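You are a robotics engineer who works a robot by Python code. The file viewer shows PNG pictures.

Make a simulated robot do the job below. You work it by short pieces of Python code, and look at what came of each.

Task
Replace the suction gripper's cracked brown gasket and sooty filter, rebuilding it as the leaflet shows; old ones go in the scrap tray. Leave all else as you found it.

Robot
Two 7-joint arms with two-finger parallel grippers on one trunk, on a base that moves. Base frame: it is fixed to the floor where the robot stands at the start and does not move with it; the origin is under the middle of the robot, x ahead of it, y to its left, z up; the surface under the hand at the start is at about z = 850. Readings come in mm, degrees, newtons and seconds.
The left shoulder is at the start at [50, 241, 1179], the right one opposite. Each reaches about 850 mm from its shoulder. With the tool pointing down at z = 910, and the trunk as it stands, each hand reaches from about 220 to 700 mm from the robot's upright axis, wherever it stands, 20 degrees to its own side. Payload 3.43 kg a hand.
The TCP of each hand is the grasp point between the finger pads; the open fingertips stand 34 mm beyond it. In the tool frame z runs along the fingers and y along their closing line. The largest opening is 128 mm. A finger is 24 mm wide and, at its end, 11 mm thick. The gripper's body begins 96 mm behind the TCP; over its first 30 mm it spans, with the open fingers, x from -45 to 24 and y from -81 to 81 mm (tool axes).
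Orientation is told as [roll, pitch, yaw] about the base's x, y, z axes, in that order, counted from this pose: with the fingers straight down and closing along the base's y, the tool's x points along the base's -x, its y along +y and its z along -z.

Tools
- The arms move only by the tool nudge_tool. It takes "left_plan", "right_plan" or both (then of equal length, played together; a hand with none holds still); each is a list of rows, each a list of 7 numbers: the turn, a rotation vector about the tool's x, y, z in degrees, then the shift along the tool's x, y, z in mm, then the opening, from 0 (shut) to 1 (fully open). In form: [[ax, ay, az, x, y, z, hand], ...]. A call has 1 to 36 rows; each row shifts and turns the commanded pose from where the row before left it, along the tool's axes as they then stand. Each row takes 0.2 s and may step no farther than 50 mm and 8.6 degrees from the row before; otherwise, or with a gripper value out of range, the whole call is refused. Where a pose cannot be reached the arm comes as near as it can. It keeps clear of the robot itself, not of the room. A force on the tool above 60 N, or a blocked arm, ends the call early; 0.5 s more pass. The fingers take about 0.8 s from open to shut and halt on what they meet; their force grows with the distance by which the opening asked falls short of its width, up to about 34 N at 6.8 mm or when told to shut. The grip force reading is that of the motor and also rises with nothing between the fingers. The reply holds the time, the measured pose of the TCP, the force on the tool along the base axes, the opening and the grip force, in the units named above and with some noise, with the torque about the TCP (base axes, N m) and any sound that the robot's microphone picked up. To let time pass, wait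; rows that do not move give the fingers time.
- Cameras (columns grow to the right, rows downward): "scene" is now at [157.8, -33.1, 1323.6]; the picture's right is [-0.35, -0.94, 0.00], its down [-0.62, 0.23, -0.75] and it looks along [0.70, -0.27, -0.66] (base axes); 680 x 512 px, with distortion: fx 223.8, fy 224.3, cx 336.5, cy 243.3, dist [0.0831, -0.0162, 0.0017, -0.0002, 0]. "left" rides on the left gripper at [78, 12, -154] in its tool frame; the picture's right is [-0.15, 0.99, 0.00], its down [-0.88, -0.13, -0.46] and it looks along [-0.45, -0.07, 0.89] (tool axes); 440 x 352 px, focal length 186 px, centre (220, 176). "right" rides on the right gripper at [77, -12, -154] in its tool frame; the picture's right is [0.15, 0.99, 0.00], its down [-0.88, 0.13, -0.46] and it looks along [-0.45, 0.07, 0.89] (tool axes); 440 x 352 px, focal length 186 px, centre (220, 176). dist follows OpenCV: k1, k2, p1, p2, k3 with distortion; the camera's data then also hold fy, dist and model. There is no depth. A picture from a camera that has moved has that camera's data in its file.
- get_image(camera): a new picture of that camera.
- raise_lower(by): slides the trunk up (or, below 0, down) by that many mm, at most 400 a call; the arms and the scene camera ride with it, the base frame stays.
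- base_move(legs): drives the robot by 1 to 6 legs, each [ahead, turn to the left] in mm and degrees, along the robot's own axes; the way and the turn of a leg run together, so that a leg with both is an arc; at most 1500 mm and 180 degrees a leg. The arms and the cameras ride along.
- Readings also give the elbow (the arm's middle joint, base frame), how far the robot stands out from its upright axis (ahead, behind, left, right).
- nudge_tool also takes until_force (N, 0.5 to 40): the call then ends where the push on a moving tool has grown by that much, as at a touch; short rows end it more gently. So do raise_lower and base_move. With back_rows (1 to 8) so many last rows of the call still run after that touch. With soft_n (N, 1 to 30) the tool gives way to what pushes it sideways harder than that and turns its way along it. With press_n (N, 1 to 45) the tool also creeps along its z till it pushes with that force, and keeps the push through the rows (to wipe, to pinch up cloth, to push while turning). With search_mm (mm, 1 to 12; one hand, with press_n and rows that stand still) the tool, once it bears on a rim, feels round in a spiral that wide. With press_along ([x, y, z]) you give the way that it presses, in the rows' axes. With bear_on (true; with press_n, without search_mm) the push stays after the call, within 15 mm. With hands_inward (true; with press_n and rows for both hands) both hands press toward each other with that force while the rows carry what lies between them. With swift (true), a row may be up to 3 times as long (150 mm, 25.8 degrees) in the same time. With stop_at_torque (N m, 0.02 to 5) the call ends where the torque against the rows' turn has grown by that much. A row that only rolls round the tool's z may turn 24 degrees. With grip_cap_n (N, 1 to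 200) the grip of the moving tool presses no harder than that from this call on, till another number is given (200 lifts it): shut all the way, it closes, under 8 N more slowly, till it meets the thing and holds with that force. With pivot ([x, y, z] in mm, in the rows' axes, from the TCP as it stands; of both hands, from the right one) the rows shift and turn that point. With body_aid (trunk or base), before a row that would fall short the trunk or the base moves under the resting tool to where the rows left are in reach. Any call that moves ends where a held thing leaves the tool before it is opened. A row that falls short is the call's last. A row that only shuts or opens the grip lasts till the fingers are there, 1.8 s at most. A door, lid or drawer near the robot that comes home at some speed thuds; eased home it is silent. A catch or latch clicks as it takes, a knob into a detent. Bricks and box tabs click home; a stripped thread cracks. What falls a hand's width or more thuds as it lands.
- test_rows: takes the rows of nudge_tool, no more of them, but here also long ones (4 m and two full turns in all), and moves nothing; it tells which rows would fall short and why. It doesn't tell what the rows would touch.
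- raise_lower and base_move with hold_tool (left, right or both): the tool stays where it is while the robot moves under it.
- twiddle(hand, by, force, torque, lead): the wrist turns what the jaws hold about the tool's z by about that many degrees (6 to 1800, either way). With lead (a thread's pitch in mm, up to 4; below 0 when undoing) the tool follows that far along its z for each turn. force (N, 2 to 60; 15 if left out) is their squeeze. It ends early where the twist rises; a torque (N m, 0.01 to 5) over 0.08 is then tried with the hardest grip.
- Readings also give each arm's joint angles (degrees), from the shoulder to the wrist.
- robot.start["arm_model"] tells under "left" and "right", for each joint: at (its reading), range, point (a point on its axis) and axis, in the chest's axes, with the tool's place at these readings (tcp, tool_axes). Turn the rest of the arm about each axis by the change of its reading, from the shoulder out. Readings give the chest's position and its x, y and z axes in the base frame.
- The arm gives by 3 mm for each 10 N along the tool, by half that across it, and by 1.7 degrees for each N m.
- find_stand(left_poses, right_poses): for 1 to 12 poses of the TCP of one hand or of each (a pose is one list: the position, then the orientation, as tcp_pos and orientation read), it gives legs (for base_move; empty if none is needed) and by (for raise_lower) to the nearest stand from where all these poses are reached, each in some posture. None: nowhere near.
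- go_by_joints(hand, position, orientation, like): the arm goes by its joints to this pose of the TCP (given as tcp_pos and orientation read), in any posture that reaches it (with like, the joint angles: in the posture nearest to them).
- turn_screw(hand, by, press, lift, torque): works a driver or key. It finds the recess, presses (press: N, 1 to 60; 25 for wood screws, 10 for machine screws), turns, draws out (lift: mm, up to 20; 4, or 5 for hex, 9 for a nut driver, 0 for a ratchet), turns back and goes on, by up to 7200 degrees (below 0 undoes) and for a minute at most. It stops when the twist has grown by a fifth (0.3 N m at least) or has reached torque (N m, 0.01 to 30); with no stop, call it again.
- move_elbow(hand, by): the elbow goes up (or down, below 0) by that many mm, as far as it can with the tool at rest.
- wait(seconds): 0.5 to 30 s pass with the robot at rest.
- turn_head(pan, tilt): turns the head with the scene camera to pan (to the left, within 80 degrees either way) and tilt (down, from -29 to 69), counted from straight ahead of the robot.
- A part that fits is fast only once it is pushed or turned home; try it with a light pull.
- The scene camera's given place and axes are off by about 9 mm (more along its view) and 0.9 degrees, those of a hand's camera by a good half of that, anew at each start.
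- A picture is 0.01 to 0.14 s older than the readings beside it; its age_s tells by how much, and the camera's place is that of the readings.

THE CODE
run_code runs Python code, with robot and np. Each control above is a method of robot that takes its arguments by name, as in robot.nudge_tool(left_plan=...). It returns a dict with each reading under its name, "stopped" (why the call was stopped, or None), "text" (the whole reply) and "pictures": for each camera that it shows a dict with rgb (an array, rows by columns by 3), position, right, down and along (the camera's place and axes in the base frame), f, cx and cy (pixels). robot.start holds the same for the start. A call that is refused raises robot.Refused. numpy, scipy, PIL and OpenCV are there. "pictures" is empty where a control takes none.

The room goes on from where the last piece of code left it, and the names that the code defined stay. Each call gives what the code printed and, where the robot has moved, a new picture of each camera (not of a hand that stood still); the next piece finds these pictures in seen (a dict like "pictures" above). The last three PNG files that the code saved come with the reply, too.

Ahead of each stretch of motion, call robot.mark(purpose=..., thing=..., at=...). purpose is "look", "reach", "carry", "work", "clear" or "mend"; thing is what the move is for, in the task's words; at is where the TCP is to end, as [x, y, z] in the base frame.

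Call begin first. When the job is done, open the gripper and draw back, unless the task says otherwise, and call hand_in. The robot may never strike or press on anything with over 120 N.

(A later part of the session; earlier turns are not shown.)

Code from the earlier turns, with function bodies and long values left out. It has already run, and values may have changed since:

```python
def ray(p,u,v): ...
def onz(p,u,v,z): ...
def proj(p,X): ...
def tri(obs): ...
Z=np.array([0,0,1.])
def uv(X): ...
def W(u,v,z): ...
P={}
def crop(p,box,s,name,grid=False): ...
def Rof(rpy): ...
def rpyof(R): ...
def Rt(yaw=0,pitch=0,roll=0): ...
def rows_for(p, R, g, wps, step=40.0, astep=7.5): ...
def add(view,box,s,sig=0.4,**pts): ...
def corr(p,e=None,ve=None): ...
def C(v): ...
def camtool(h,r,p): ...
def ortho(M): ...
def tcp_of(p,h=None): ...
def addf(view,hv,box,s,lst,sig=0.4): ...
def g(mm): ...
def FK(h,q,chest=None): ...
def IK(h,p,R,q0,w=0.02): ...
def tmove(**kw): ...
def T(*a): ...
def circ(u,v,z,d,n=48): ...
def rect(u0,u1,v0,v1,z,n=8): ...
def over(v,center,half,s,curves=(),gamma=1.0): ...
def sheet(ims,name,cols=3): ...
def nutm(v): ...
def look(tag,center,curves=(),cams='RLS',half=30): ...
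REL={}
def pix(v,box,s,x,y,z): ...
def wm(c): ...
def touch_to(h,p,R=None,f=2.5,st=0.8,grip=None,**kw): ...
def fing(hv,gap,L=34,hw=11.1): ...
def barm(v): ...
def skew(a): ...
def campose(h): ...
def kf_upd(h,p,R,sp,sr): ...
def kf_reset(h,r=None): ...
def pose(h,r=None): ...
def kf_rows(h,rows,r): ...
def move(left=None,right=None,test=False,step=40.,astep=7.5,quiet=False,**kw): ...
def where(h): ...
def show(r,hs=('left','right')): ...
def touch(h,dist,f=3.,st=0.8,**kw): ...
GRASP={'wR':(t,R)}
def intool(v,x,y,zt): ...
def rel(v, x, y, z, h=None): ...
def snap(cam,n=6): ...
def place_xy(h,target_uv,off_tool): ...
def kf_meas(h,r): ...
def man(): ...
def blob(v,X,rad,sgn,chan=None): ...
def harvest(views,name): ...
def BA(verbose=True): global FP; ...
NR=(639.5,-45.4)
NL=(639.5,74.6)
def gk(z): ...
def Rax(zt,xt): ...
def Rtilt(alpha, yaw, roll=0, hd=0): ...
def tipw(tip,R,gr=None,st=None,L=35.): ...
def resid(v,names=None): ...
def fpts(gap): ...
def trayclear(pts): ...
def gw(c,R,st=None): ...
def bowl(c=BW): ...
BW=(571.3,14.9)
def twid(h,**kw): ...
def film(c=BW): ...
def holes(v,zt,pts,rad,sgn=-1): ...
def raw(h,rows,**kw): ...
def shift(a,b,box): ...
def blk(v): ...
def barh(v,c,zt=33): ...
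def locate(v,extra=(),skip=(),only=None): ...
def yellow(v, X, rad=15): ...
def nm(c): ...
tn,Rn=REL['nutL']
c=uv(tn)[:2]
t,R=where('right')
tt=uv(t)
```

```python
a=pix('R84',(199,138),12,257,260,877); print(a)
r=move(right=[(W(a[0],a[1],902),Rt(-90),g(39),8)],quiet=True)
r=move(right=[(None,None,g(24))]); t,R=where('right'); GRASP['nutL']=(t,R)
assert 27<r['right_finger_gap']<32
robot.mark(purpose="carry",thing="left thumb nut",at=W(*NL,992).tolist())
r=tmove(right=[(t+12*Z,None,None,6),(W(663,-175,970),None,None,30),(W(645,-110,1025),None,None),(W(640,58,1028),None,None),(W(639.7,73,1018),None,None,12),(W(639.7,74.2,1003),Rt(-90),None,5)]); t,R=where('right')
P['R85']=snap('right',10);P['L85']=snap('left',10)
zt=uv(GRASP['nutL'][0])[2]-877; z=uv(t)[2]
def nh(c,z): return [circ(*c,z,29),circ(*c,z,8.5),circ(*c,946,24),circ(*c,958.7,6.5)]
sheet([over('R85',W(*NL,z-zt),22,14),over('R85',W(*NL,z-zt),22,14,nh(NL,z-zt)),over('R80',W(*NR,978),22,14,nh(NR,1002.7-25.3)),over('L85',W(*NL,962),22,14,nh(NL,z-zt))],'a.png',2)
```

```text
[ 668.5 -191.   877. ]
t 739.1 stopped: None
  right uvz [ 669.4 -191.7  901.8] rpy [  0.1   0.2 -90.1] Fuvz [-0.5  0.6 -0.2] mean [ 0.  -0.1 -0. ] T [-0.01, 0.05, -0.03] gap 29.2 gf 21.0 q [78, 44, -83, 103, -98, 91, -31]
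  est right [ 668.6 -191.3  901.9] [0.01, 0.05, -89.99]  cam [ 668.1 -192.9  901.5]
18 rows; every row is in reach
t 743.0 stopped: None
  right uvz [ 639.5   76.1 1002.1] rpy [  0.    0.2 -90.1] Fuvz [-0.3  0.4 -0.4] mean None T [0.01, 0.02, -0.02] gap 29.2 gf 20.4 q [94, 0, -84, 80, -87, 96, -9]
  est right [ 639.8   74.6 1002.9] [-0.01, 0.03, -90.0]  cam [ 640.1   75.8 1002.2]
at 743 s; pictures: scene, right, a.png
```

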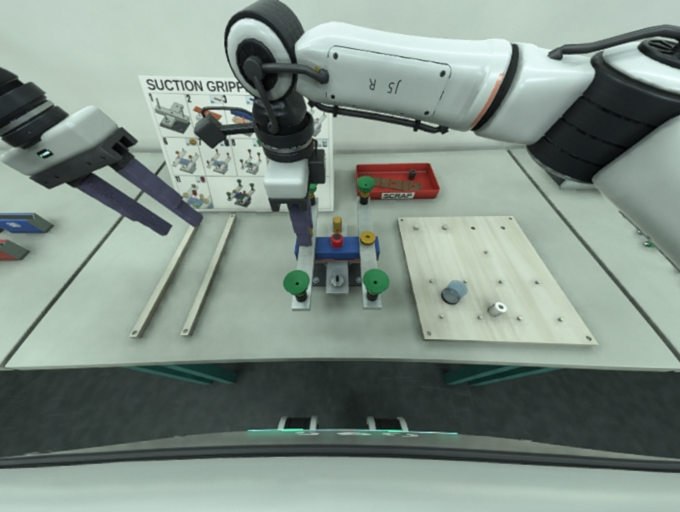

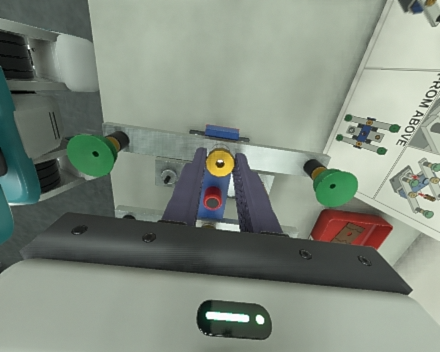

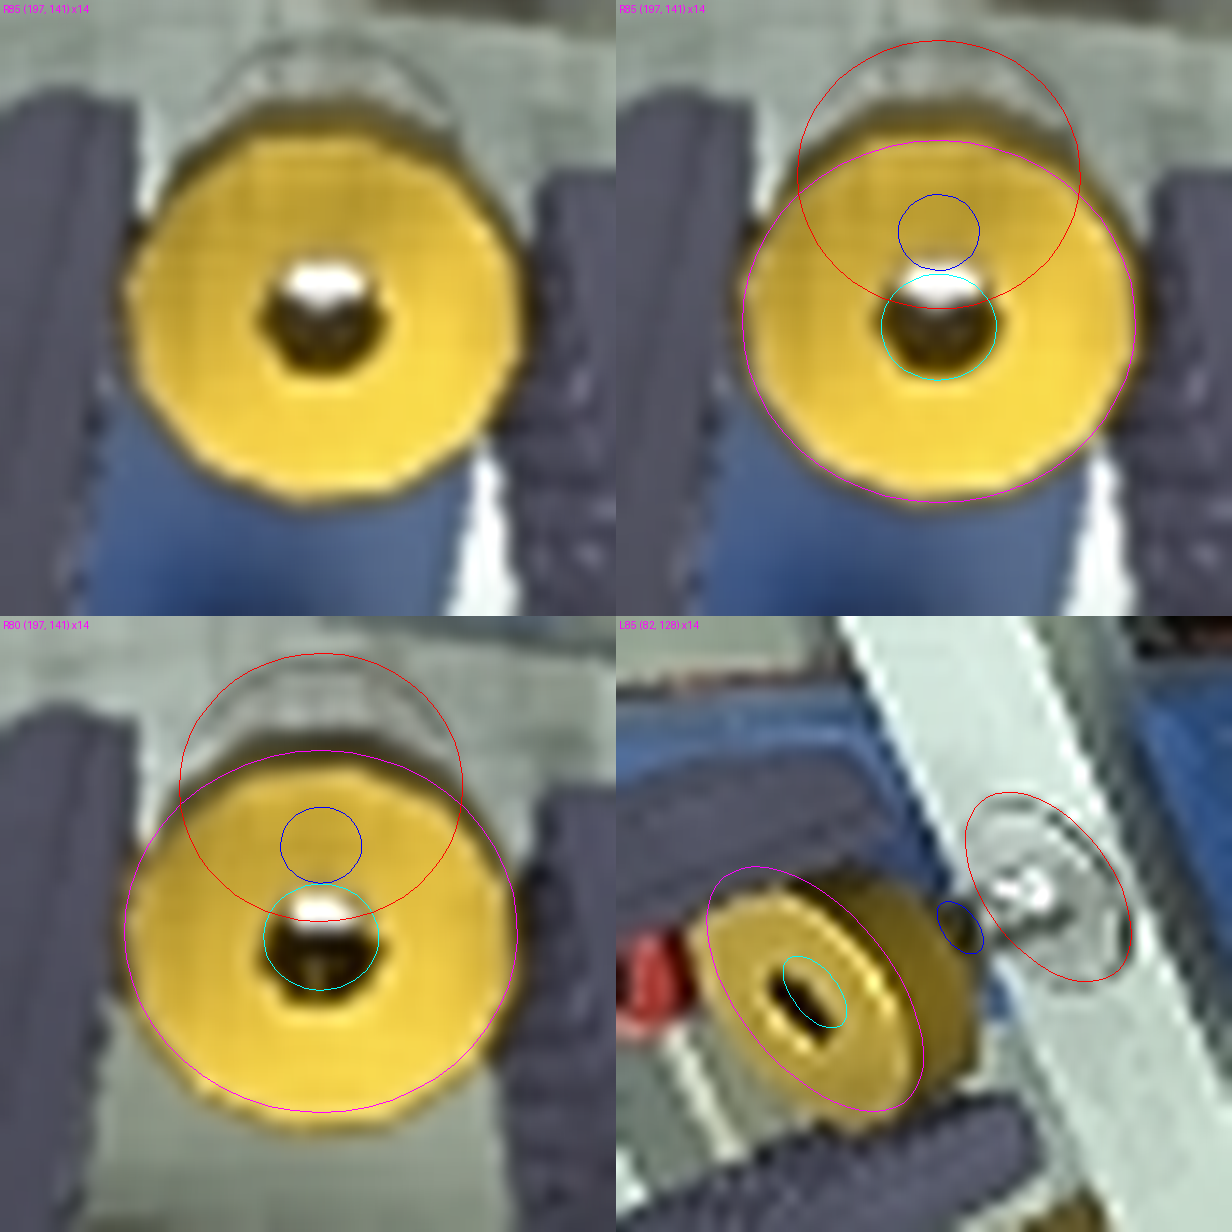

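```python
t,R=pose('right'); c=uv(t)[:2]+[0.0,-0.5]
r=move(right=[(W(*c,1001.5),None,None),(W(*c,988),None,None,0.9)],until_force=3); t,R=where('right')
P['R86']=snap('right');P['L86']=snap('left')
sheet([over('R86',W(*NL,968),20,12),over('L86',W(*NL,960),20,12,nm(NL))],'a.png')
```

```text
t 746.5 stopped: stopped in row 15 (right hand): the force on the tool changed by as much as was asked; the commanded pose now lies on the row's line, as far along as the tool got
  right uvz [640.2  74.6 989.7] rpy [  0.    0.2 -90.1] Fuvz [0.7 0.6 1.5] mean None T [-0.01, 0.02, 0.01] gap 29.2 gf 20.9 q [93, 0, -85, 81, -87, 95, -9]
  est right [639.6  73.8 990.8] [-0.01, 0.06, -90.01]  cam [639.   72.7 991.5]
at 746 s; pictures: scene, right, a.png
```

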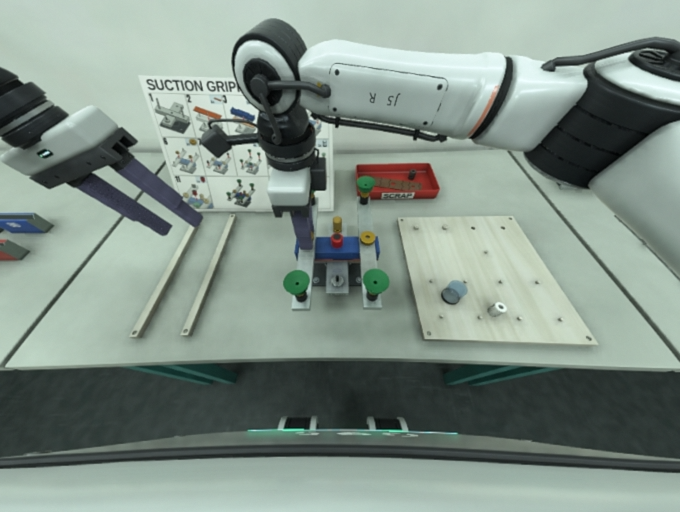

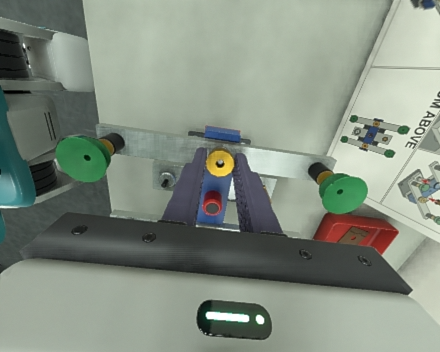

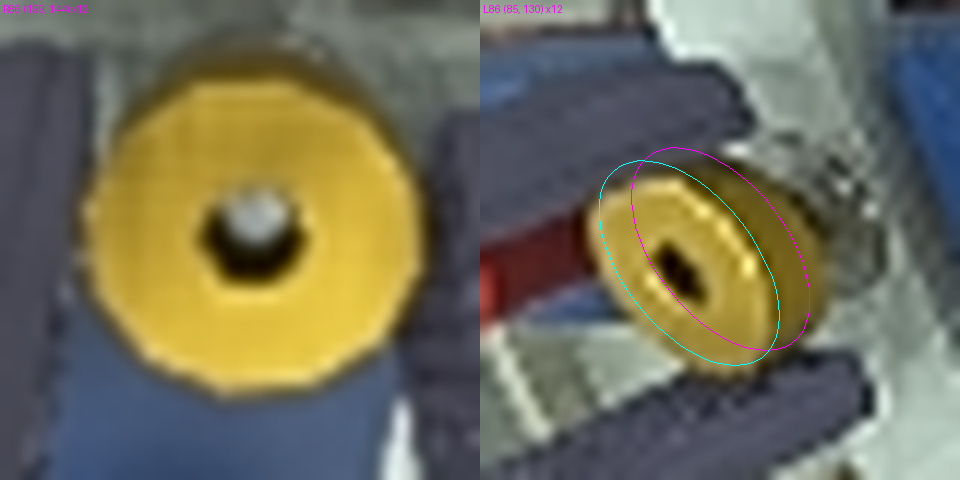

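```python
robot.mark(purpose="work",thing="left thumb nut",at=W(*NL,986).tolist())
r=twid('right',by=1800,force=15,torque=0.5,lead=1.25)
where('right')
```

```text
t 807.0 stopped: None
  right uvz [638.9  73.7 988.5] rpy [  0.1   0.4 109.7] Fuvz [ 0.  -1.1  0. ] mean [ 0.2 -0.   0.1] T [0.0, 0.02, 0.01] gap 45.4 gf 0.1 q [98, 0, -91, 81, -83, 91, 151]
  | fingers rolled: 1060.0
  | strokes: 7
  est right [639.8  74.4 987.7] [0.02, 0.53, 109.77]  cam [640.3  74.9 987.2]
  est right [639.8  74.4 987.7] [0.02, 0.53, 109.77]  cam [640.3  74.9 987.2]
at 807 s; pictures: scene, right
```

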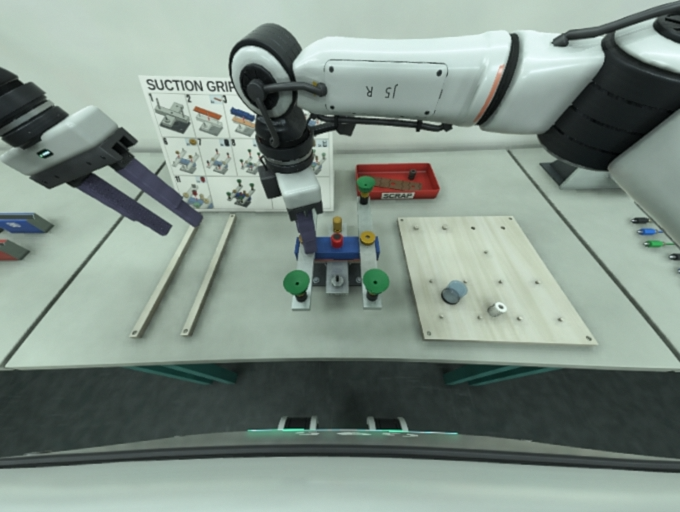

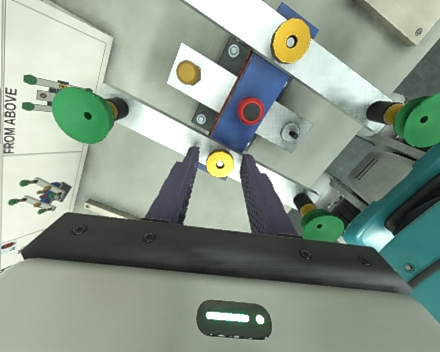

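```python
r=twid('right',by=1800,force=15,torque=0.5,lead=1.25)
where('right')
```

```text
t 863.3 stopped: the twist at the wrist rose to the torque asked for
  right uvz [639.6  74.7 985.3] rpy [   0.2    0.6 -142.5] Fuvz [-0.3 -0.1  0.4] mean [-0.   0.2 -0.2] T [-0.01, 0.01, 0.01] gap 44.9 gf 0.1 q [96, 0, -89, 82, -85, 92, 44]
  | fingers rolled: 606.0
  | strokes: 6
  | stopped: the twist at the wrist rose to the torque asked for
  est right [639.2  74.5 986.4] [0.25, 0.59, -142.49]  cam [639.   74.5 987.2]
  est right [639.2  74.5 986.4] [0.25, 0.59, -142.49]  cam [639.   74.5 987.2]
at 863 s; pictures: scene, right
```

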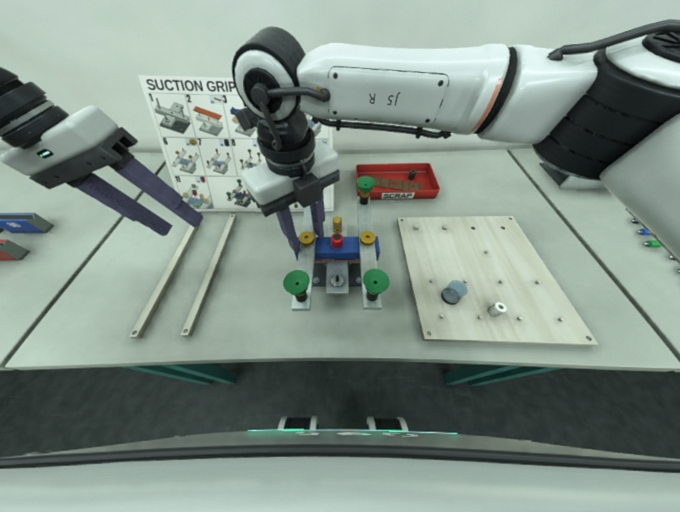

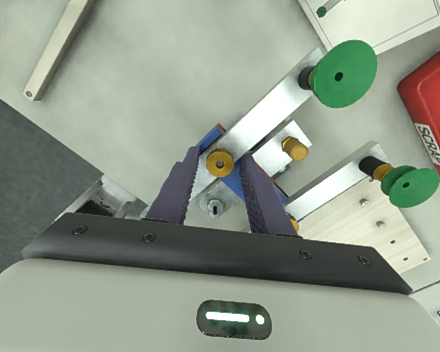

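```python
P['R87']=snap('right');P['L87']=snap('left');P['S87']=snap('scene')
print(REL,GRASP)
```

```text
{'nutR': (array([ 566.2, -436.5,  897.9]), array([[ 0.3,  1. , -0. ],
       [ 1. , -0.3, -0. ],
       [-0. , -0. , -1. ]])), 'nutL': (array([ 584.8, -375.2,  897.5]), array([[ 0.3,  1. , -0. ],
       [ 1. , -0.3,  0. ],
       [ 0. , -0. , -1. ]])), 'wR': (array([ 639.1, -459.9,  907.5]), array([[ 0.3,  1. , -0. ],
       [ 1. , -0.3, -0. ],
       [-0. ,  0. , -1. ]])), 'wL': (array([ 659.2, -393. ,  907.7]), array([[ 0.3,  1. , -0. ],
       [ 1. , -0.3,  0. ],
       [ 0. , -0. , -1. ]])), 'barL': (array([675.5,  20.6, 891.2]), array([[-1. ,  0.3,  0. ],
       [ 0.3,  1. , -0. ],
       [-0. ,  0. , -1. ]])), 'barR': (array([657.9, -34.2, 891.1]), array([[-1. ,  0.3, -0. ],
       [ 0.3,  1. , -0. ],
       [ 0. , -0. , -1. ]])), 'man': (array([721.8, 142.3, 905.6]), array([[-0.3, -1. , -0. ],
       [-1. ,  0.3,  0. ],
       [-0. ,  0. , -1. ]])), 'bowl': (array([ 474. , -367.5,  916. ]), array([[-1. ,  0.3, -0. ],
       [ 0.3,  1. , -0. ],
       [ 0. , -0. , -1. ]])), 'gas': (array([ 616.1, -169.9,  943.7]), array([[-0.3, -1. , -0. ],
       [-1. ,  0.3,  0. ],
       [-0. ,  0. , -1. ]]))} {'wR': (array([ 597.7, -229.1,  980.8]), array([[ 0.3,  1. , -0. ],
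       [ 1. , -0.3,  0. ],
       [ 0. , -0. , -1. ]])), 'wL': (array([ 634.2, -114.5,  980.6]), array([[ 0.3,  1. ,  0. ],
       [ 1. , -0.3,  0. ],
       [ 0. , -0. , -1. ]])), 'barL': (array([ 634.5, -114.2,  976.9]), array([[-1. ,  0.3,  0. ],
       [ 0.3,  1. ,  0. ],
       [-0. ,  0. , -1. ]])), 'barR': (array([ 599.5, -228.4,  975.9]), array([[-1. ,  0.3, -0. ],
       [ 0.3,  1. , -0. ],
       [ 0. , -0. , -1. ]])), 'man': (array([ 616.2, -170.3,  956.8]), array([[-0.3, -1. ,  0. ],
       [-1. ,  0.3,  0. ],
       [-0. ,  0. , -1. ]])), 'bowl': (array([ 551.3, -150.9,  957.1]), array([[ 1. , -0.3, -0. ],
       [-0.3, -1. , -0. ],
       [-0. ,  0. , -1. ]])), 'fil': (array([ 550.8, -151.1,  956.9]), array([[-1. ,  0.3, -0. ],
       [ 0.3,  1. ,  0. ],
       [ 0. ,  0. , -1. ]])), 'gas': (array([611.3, 175.7, 895.5]), array([[-0.3, -1. , -0. ],
       [-1. ,  0.3,  0. ],
       [-0. ,  0. , -1. ]])), 'nutR': (array([ 566.4, -437. ,  902.3]), array([[ 0.3,  1. ,  0. ],
       [ 1. , -0.3, -0. ],
       [-0. ,  0. , -1. ]])), 'nutL': (array([ 584.8, -376.4,  901.9]), array([[ 0.3,  1. ,  0. ],
       [ 1. , -0.3,  0. ],
       [ 0. ,  0. , -1. ]]))}
at 863 s; pictures: none, as the robot has not moved
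```

```python
NF=(531.2,-284.5)
ims=[over('L87',W(*NL,955),(30,24),8,nm(NL)+nm(NR)),over('L87',W(*NL,955),(30,24),8),
     over('S87',W(639.5,14.6,955),(48,38),5,nm(NL)+nm(NR)),over('R87',W(*NL,958),(30,24),8,nm(NL)),
     over('S87',W(545,-250,880),(40,32),6,[circ(*NF,861.3,18),circ(*NF,889.2,18)]),over('S87',W(545,-250,880),(40,32),6)]
sheet(ims,'a.png',2)
```

```text
at 863 s; pictures: a.png
```

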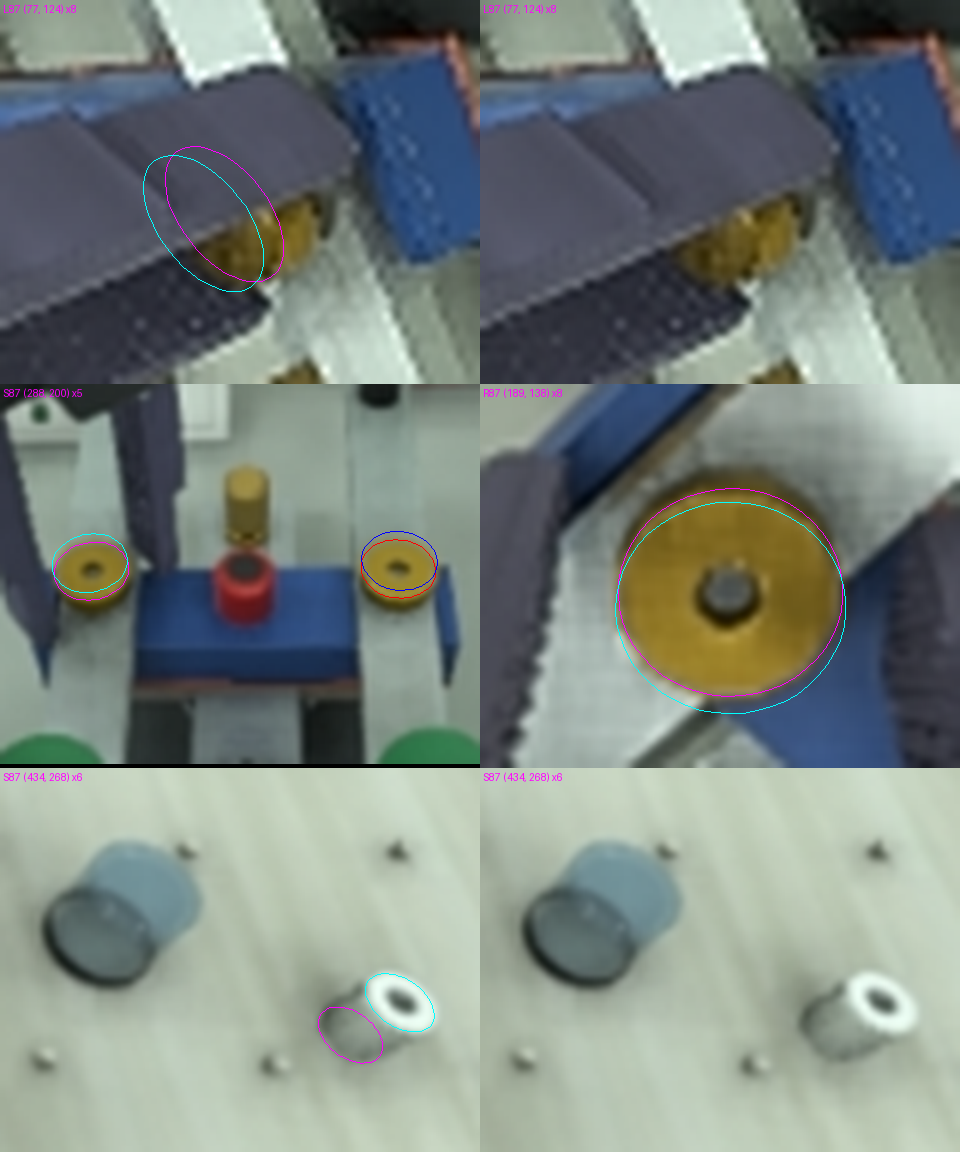

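```python
t,R=pose('right')
robot.mark(purpose="reach",thing="new filter",at=W(*NF,940).tolist())
r=tmove(right=[(t+38*Z,None,None,20),(W(632,-60,1030),Rt(-90),g(38)),(W(590,-190,1015),Rt(-40),g(34)),(W(NF[0]+4,NF[1]+8,975),Rt(-5),g(32)),(W(*NF,940),Rt(0),g(32),18)])
where('right')
P['R88']=snap('right');P['S88']=snap('scene')
cv=[circ(*NF,861.3,18),circ(*NF,889.2,18),circ(*NF,889.2,7.5)]
sheet([over('R88',W(*NF,880),(30,30),8,cv),over('R88',W(*NF,880),(30,30),8),over('S88',W(*NF,890),(30,30),8,cv)],'a.png',3)
```

```text
24 rows; every row is in reach
t 868.5 stopped: None
  right uvz [ 529.3 -284.1  938.7] rpy [ 0.1  0.2 -0.2] Fuvz [-0.2  0.2 -0.1] mean None T [0.0, 0.0, -0.01] gap 32.5 gf 0.0 q [79, 75, -79, 135, -92, 92, -121]
  est right [ 529.3 -284.2  939.4] [0.08, 0.12, -0.15]  cam [ 527.8 -284.4  939.5]
at 869 s; pictures: scene, right, a.png
```

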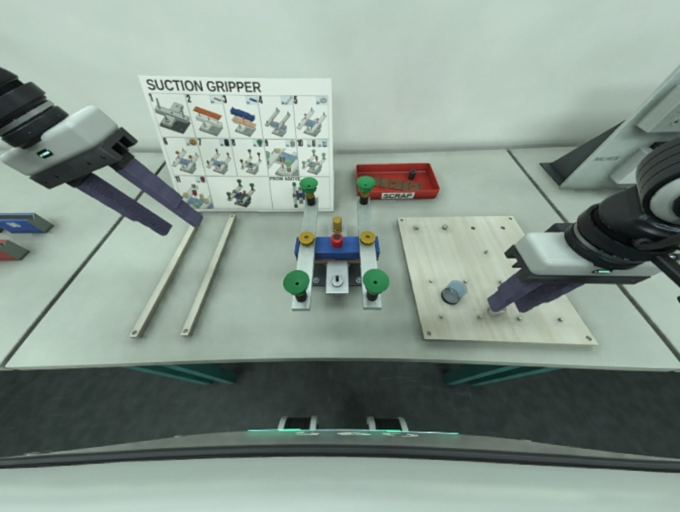

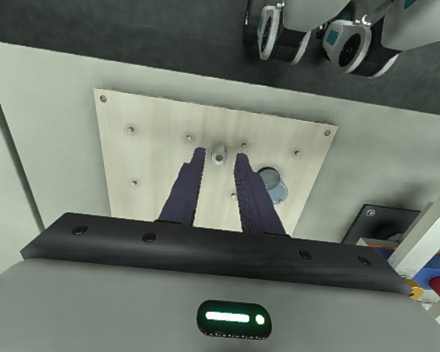

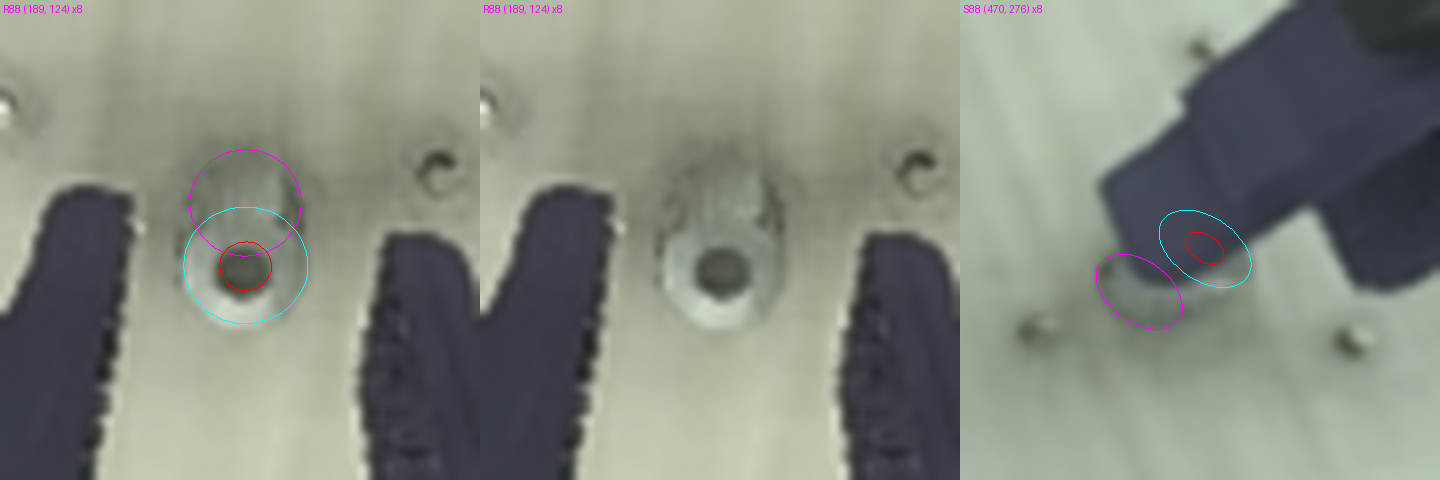

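```python
c=pix('R88',(189,124),8,722-480,273,889.2); print(c)
print(uv(tcp_of(P['R88'])[0]))
a=P['R88']['rgb']
print(uv(REL['bowl'][0]))
sheet([over('R88',W(560,-215,885),(30,30),8,[circ(560,-214.8,861.3,32),circ(560,-214.8,901,32)])],'a.png',1)
```

```text
[ 532.3 -284.9  889.2]
[ 529.3 -284.2  939.4]
[ 560.  -214.8  916. ]
at 869 s; pictures: a.png
```

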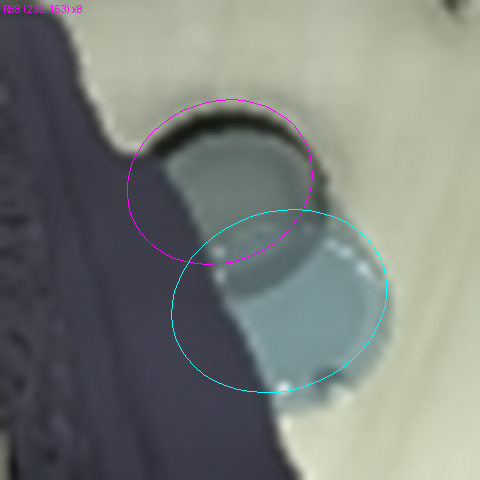

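```python
robot.mark(purpose="reach",thing="new filter",at=W(532.2,-284.8,908.5).tolist())
r=move(right=[(W(532.2,-284.8,927),Rt(0),g(30),13),(W(532.2,-284.8,908.5),None,None,10),(None,None,g(12))],until_force=None) if False else move(right=[(W(532.2,-284.8,927),Rt(0),g(30),13),(W(532.2,-284.8,908.5),None,None,10),(None,None,g(12))])
where('right')
P['R89']=snap('right');P['S89']=snap('scene')
t,R=pose('right'); c=uv(t)[:2]
cv=[circ(*c,861.3,18),circ(*c,889.2,18),circ(*c,889.2,7.5)]
sheet([over('R89',W(*c,880),(30,30),8,cv),over('R89',W(*c,880),(30,30),8),over('S89',W(*c,890),(30,30),8,cv)],'a.png',3)
```

```text
t 870.0 stopped: None
  right uvz [ 532.2 -285.8  908.9] rpy [ 0.  -0.2 -0.1] Fuvz [-0.2 -0.9  0.9] mean None T [-0.01, -0.0, -0.01] gap 17.1 gf 15.7 q [76, 75, -84, 134, -97, 87, -121]
  est right [ 532.2 -285.   908.7] [0.0, -0.06, -0.03]  cam [ 532.3 -285.1  909.4]
at 870 s; pictures: scene, right, a.png
```

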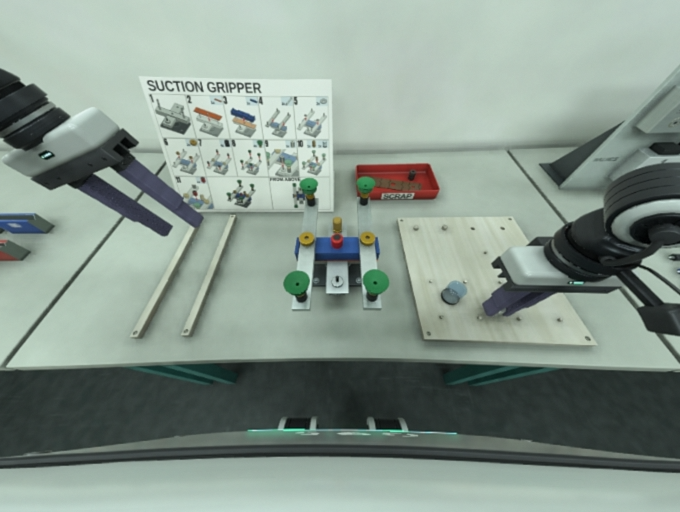

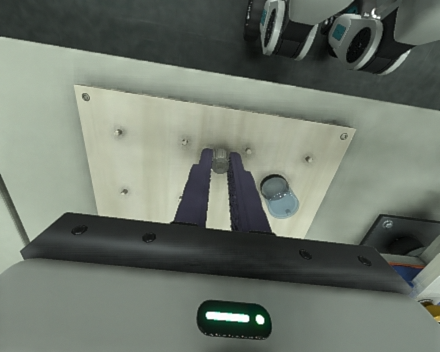

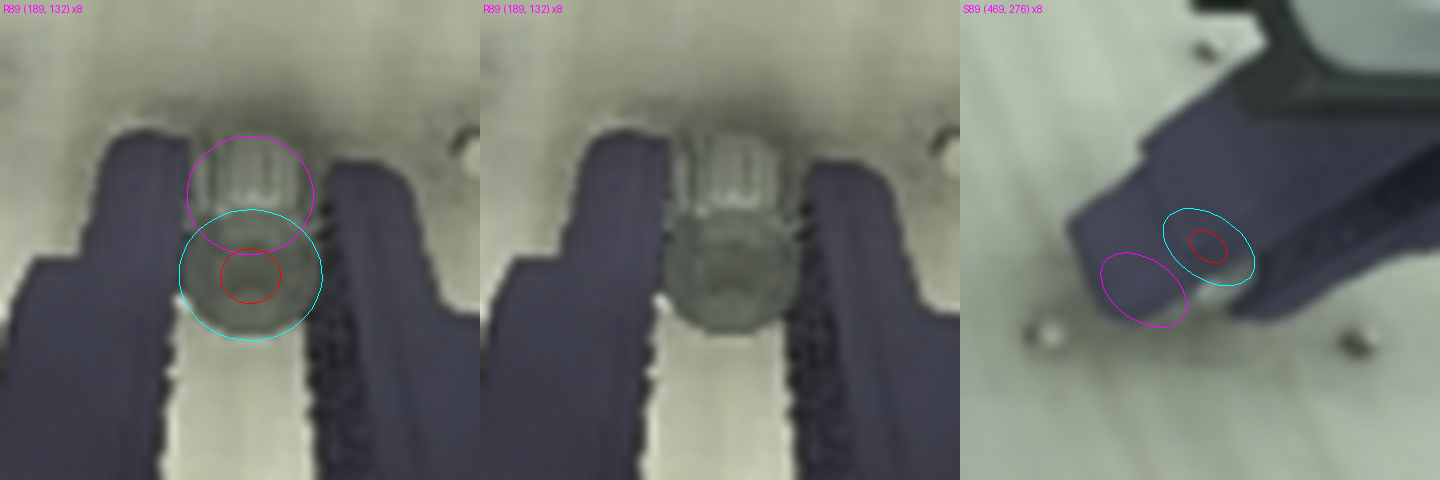

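```python
t,R=pose('right')
robot.mark(purpose="carry",thing="new filter",at=W(*BW,987).tolist())
r=tmove(right=[(t+12*Z,None,None,6),(t+45*Z,None,None,17),(W(552,-215,995),Rt(0),None),(W(574,-120,1015),None,None),(W(573,-20,1015),None,None,34),(W(BW[0],BW[1],1006),None,None,20),(W(*BW,987),None,None,10)])
where('right')
P['R90']=snap('right');P['S90']=snap('scene');P['L90']=snap('left')
tt,e=locate('R90',skip=('red','fil')); print(uv(tt[0]))
t,R=pose('right'); c=uv(t)
cv=[circ(*c[:2],c[2]-47.3,18),circ(*c[:2],c[2]-19.5,18),circ(*BW,933,6),circ(*BW,909.5,23.5)]
sheet([over('R90',W(*BW,935),(30,30),8,cv),over('S90',W(*BW,935),(30,30),8,cv),over('L90',W(*BW,935),(30,30),8,cv),over('R90',W(*BW,935),(30,30),8),over('S90',W(*BW,935),(30,30),8),over('L90',W(*BW,935),(30,30),8)],'a.png',3)
```

```text
17 rows; every row is in reach
t 873.8 stopped: None
  right uvz [571.8  13.8 987.9] rpy [ 0.  -0.1 -0.1] Fuvz [ 0.2 -0.6  0. ] mean None T [0.03, -0.03, 0.0] gap 17.0 gf 19.7 q [91, 12, -83, 106, -87, 96, -86]
  est right [571.4  14.8 987.3] [0.03, -0.02, -0.03]  cam [571.5  15.3 987.7]
  locate R90 [-0.35, 0.54, -0.91, -0.01, -0.0, 0.04] [('sFL', [0.0, 0.1]), ('h1', [-0.0, 0.1]), ('kFL', [0.1, -0.3]), ('kFR', [0.1, -0.1]), ('bFR', [-0.1, -0.0])]
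[571.6  14.5 988.4]
at 874 s; pictures: scene, right, a.png
```

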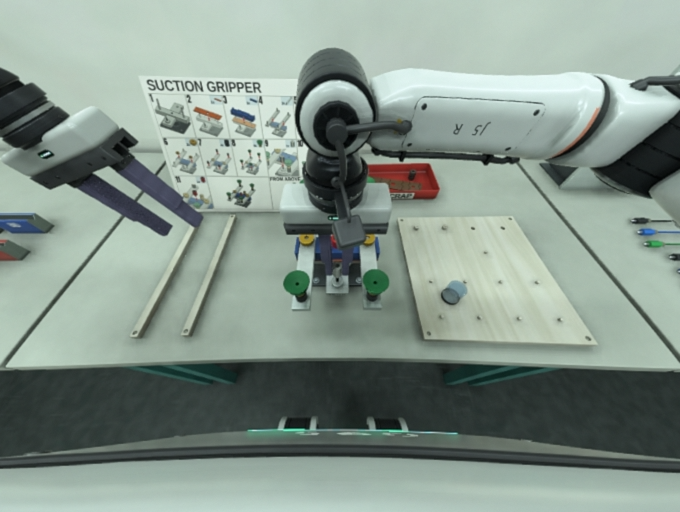

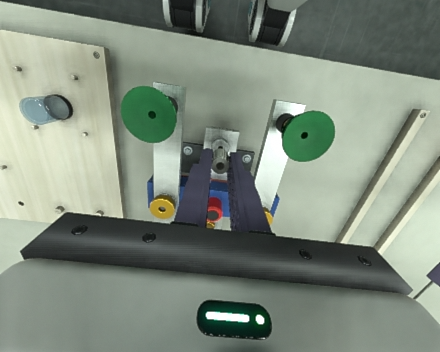

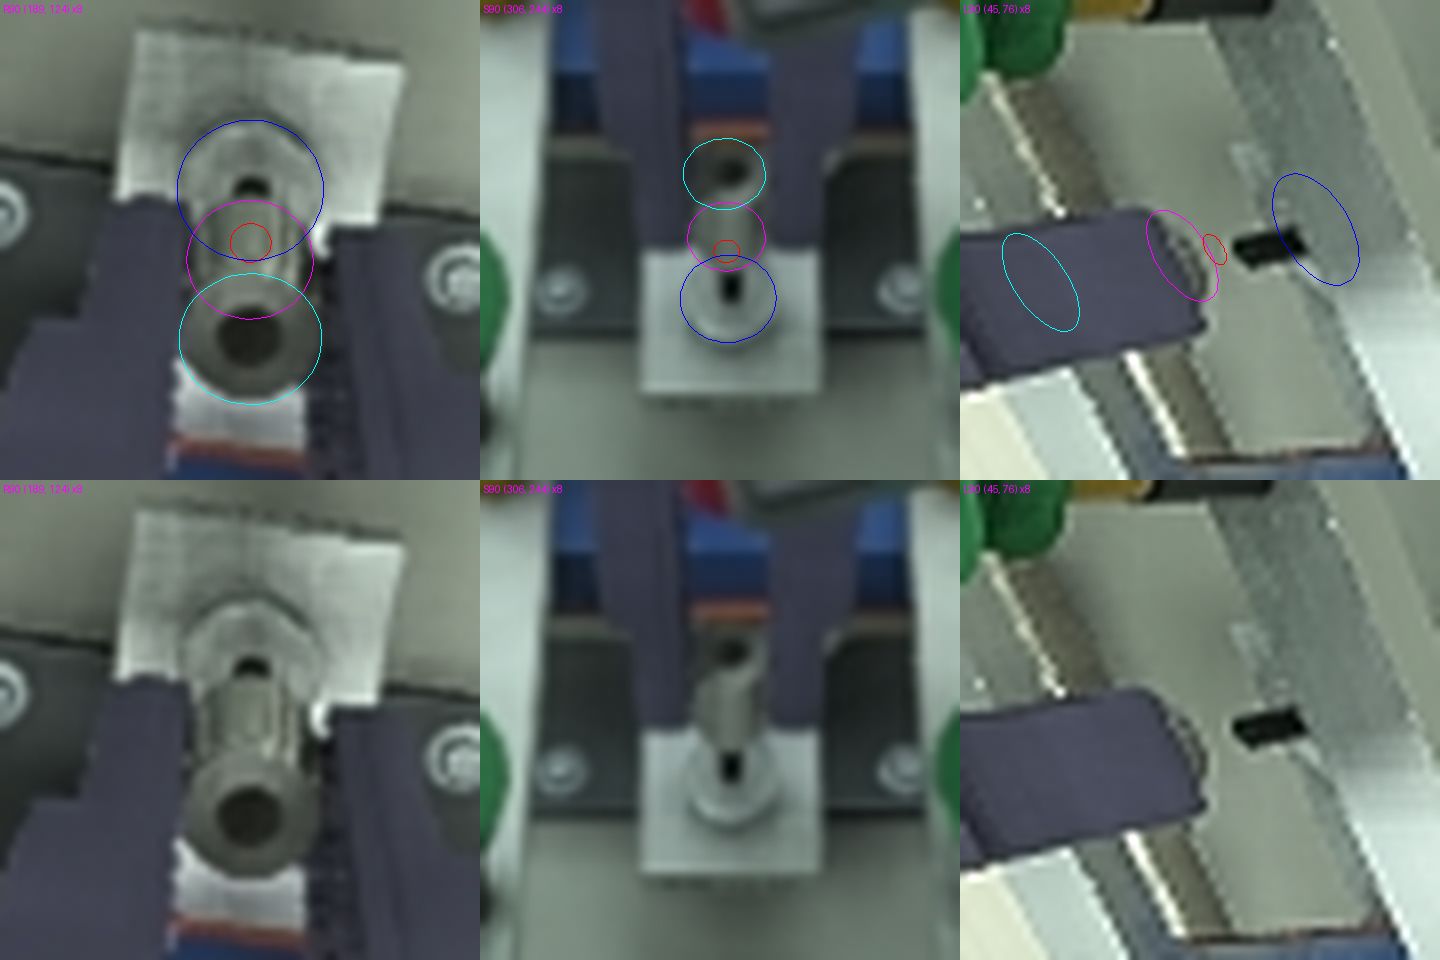

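```python
robot.mark(purpose="carry",thing="new filter",at=W(*BW,957).tolist())
t,R=pose('right')
r=move(right=[(W(571.3,14.7,976),None,None,4),(W(571.3,14.7,955.5),None,None,2)],until_force=4)
where('right')
P['R91']=snap('right');P['S91']=snap('scene');P['L91']=snap('left')
tt,e=locate('R91',skip=('red','fil')); print(uv(tt[0]))
t,R=pose('right'); c=uv(t)
cv=[circ(*c[:2],c[2]-47.3,18),circ(*c[:2],c[2]-19.5,18),circ(*BW,909.5,23.5)]
sheet([over('R91',W(*BW,925),(30,30),8,cv),over('S91',W(*BW,925),(30,30),8,cv),over('L91',W(*BW,925),(30,30),8,cv),over('R91',W(*BW,925),(30,30),8),over('S91',W(*BW,925),(30,30),8),over('L91',W(*BW,925),(30,30),8)],'a.png',3)
```

```text
t 875.8 stopped: stopped in row 8 (right hand): the force on the tool changed by as much as was asked; the commanded pose now lies on the row's line, as far along as the tool got
  right uvz [571.3  14.9 972.8] rpy [ 0.  -0.2 -0.1] Fuvz [0.4 0.  1.2] mean None T [-0.04, 0.01, -0.01] gap 17.0 gf 20.2 q [90, 12, -84, 106, -89, 95, -86]
  est right [571.1  15.  973. ] [0.03, -0.06, -0.03]  cam [570.4  16.  973.2]
  locate R91 [0.64, 0.42, -0.69, -0.01, -0.01, 0.02] [('sFL', [0.1, 0.2]), ('h1', [0.1, -0.0]), ('kFL', [0.2, -0.5]), ('kFR', [-0.1, -0.2]), ('kBR', [-3.1, 0.2])]
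[571.1  15.7 973.8]
at 876 s; pictures: scene, right, a.png
```

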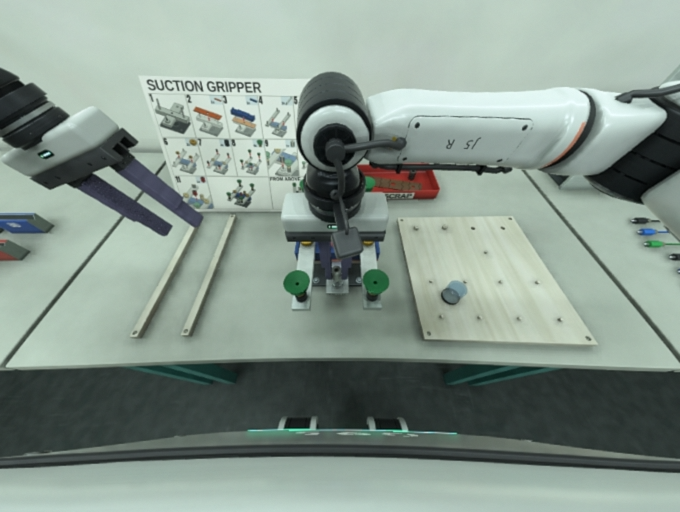

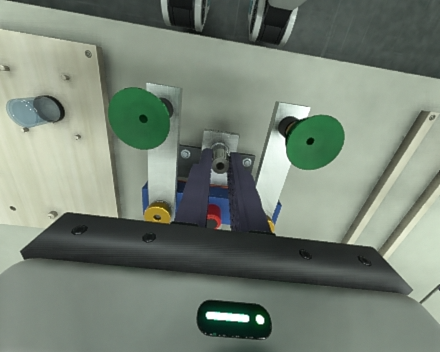

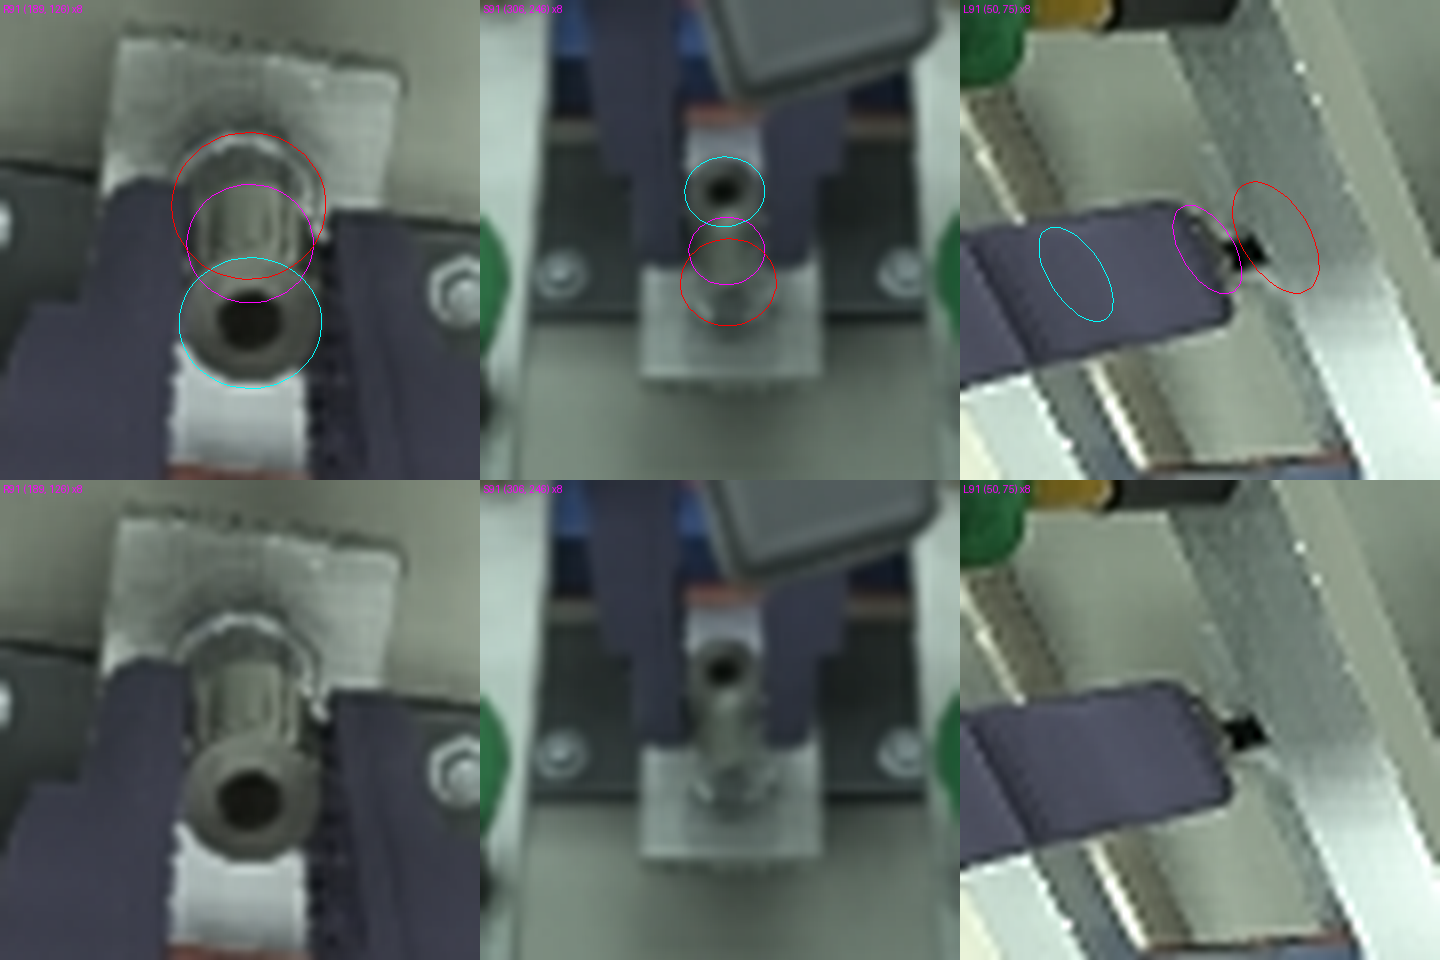

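```python
robot.mark(purpose="work",thing="new filter",at=W(*BW,957).tolist())
r=raw('right',[[0,0,0,0,-0.55,0],[0,0,0,0,-0.55,0]]+[[0]*6]*6,press_n=4)
P['R92']=snap('right');P['S92']=snap('scene');P['L92']=snap('left')
tt,e=locate('R92',skip=('red','fil')); print(uv(tt[0]))
t,R=pose('right'); c=uv(t)
cv=[circ(*c[:2],c[2]-47.3,18),circ(*c[:2],c[2]-19.5,18),circ(*BW,909.5,23.5)]
sheet([over('R92',W(*BW,925),(30,30),8,cv),over('S92',W(*BW,925),(30,30),8,cv),over('L92',W(*BW,925),(30,30),8,cv),over('R92',W(*BW,925),(30,30),8),over('S92',W(*BW,925),(30,30),8),over('L92',W(*BW,925),(30,30),8)],'a.png',3)
```

```text
t 877.6 stopped: None
  right uvz [570.4  14.2 973.2] rpy [ 0.1 -0.2 -0.1] Fuvz [ 0.4 -0.5  5.1] mean [0.2 0.6 4.2] T [-0.01, -0.01, 0.02] gap 17.0 gf 19.9 q [90, 13, -84, 106, -89, 95, -86]
  est right [571.1  14.  974.1] [0.05, -0.09, -0.04]  cam [571.5  14.  974.7]
  locate R92 [0.59, 0.14, 0.28, -0.02, 0.03, 0.08] [('sFL', [-0.2, 0.3]), ('h1', [-0.0, 0.1]), ('kFL', [0.1, -0.3]), ('kFR', [0.0, -0.1])]
[571.3  14.7 973.9]
at 878 s; pictures: scene, a.png
```

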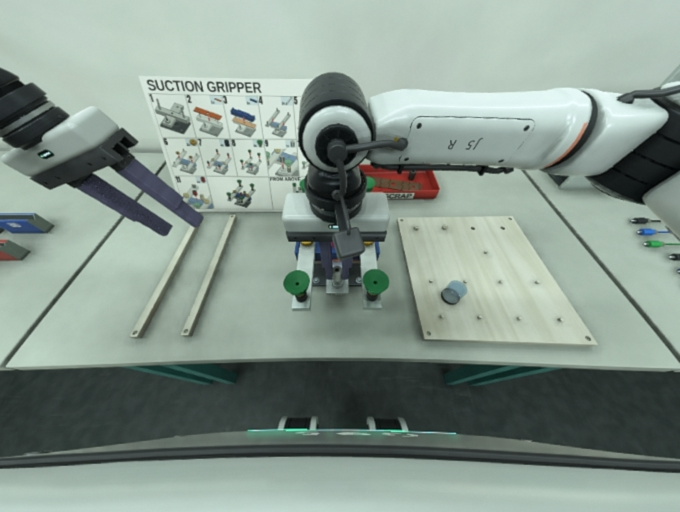

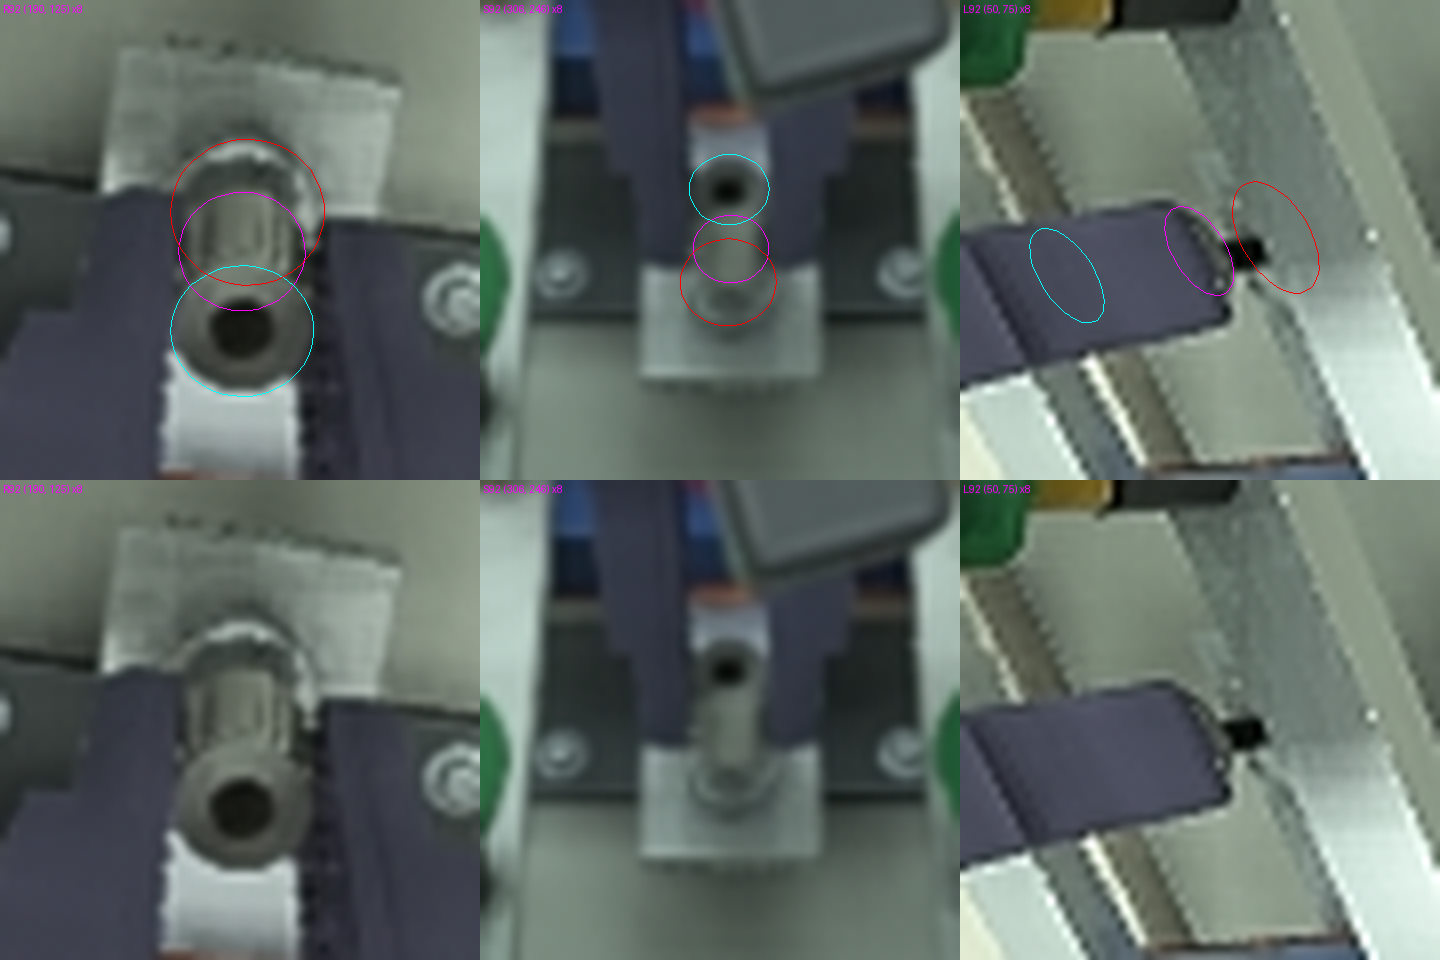

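```python
r=raw('right',[[0]*6]*4,press_n=14,search_mm=2)
print(r['text'][:600])
P['R93']=snap('right');P['S93']=snap('scene');P['L93']=snap('left')
tt,e=locate('R93',skip=('red','fil')); print(uv(tt[0]))
t,R=pose('right'); c=uv(t)
cv=[circ(*c[:2],c[2]-47.3,18),circ(*c[:2],c[2]-19.5,18),circ(*BW,909.5,23.5)]
sheet([over('R93',W(*BW,925),(30,30),8,cv),over('S93',W(*BW,925),(30,30),8,cv),over('L93',W(*BW,925),(30,30),8,cv),over('R93',W(*BW,925),(30,30),8),over('S93',W(*BW,925),(30,30),8),over('L93',W(*BW,925),(30,30),8)],'a.png',3)
```

```text
t 881.4 stopped: stopped in row 4 (right hand): it sank and bears again, or is held from two sides; the commanded pose is now the measured one
  right uvz [571.7  15.1 957.7] rpy [-0.2 -0.2 -0.2] Fuvz [-0.7 -0.6  0.8] mean [-0.1 -0.5  7.1] T [-0.02, -0.01, -0.01] gap 17.0 gf 20.2 q [88, 12, -86, 106, -91, 94, -86]
  | the right tool went since the first touch: [1.6, -0.6, -16.3]
  est right [572.3  15.3 957.1] [0.01, -0.1, -0.06]  cam [572.8  15.5 956.6]
clock: 881.4
left_tcp_pos: [698.5, 105.7, 1028.4]
left_orientation: [-20.0, 0.1, -16.8]
left_force: [-0.2, -0.1, 0.3]
left_mean force: [0.12, 0.01, 0.07]
left_wrist_torque: [-0.02, -0.05, -0.02]
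left_finger_gap: 59.2
left_gripper_force: 0.0
left_joint angles: [103.3, 70.9, -93.1, 104.3, -66.8, 86.9, -145.4]
left_elbow: [519.0, 399.7, 1207.1]
right_tcp_pos: [551.7, -150.8, 957.7]
right_orientation: [-0.2, -0.2, -17.0]
right_force: [-0.9, -0.4, 0.8]
right_mean force: [-0.28, -0.46, 7.12]
right_wrist_torque: [-0.02, 0.0, -0.01]
right_finger_gap: 17.0
right_gripper_force: 20.2
right_joint angles: 
  locate R93 [-0.89, 0.54, -0.66, -0.01, -0.06, 0.01] [('sFL', [0.1, 0.2]), ('kFL', [0.1, -0.2]), ('kFR', [-0.0, -0.2])]
[572.7  14.3 957.9]
at 881 s; pictures: scene, right, a.png
```

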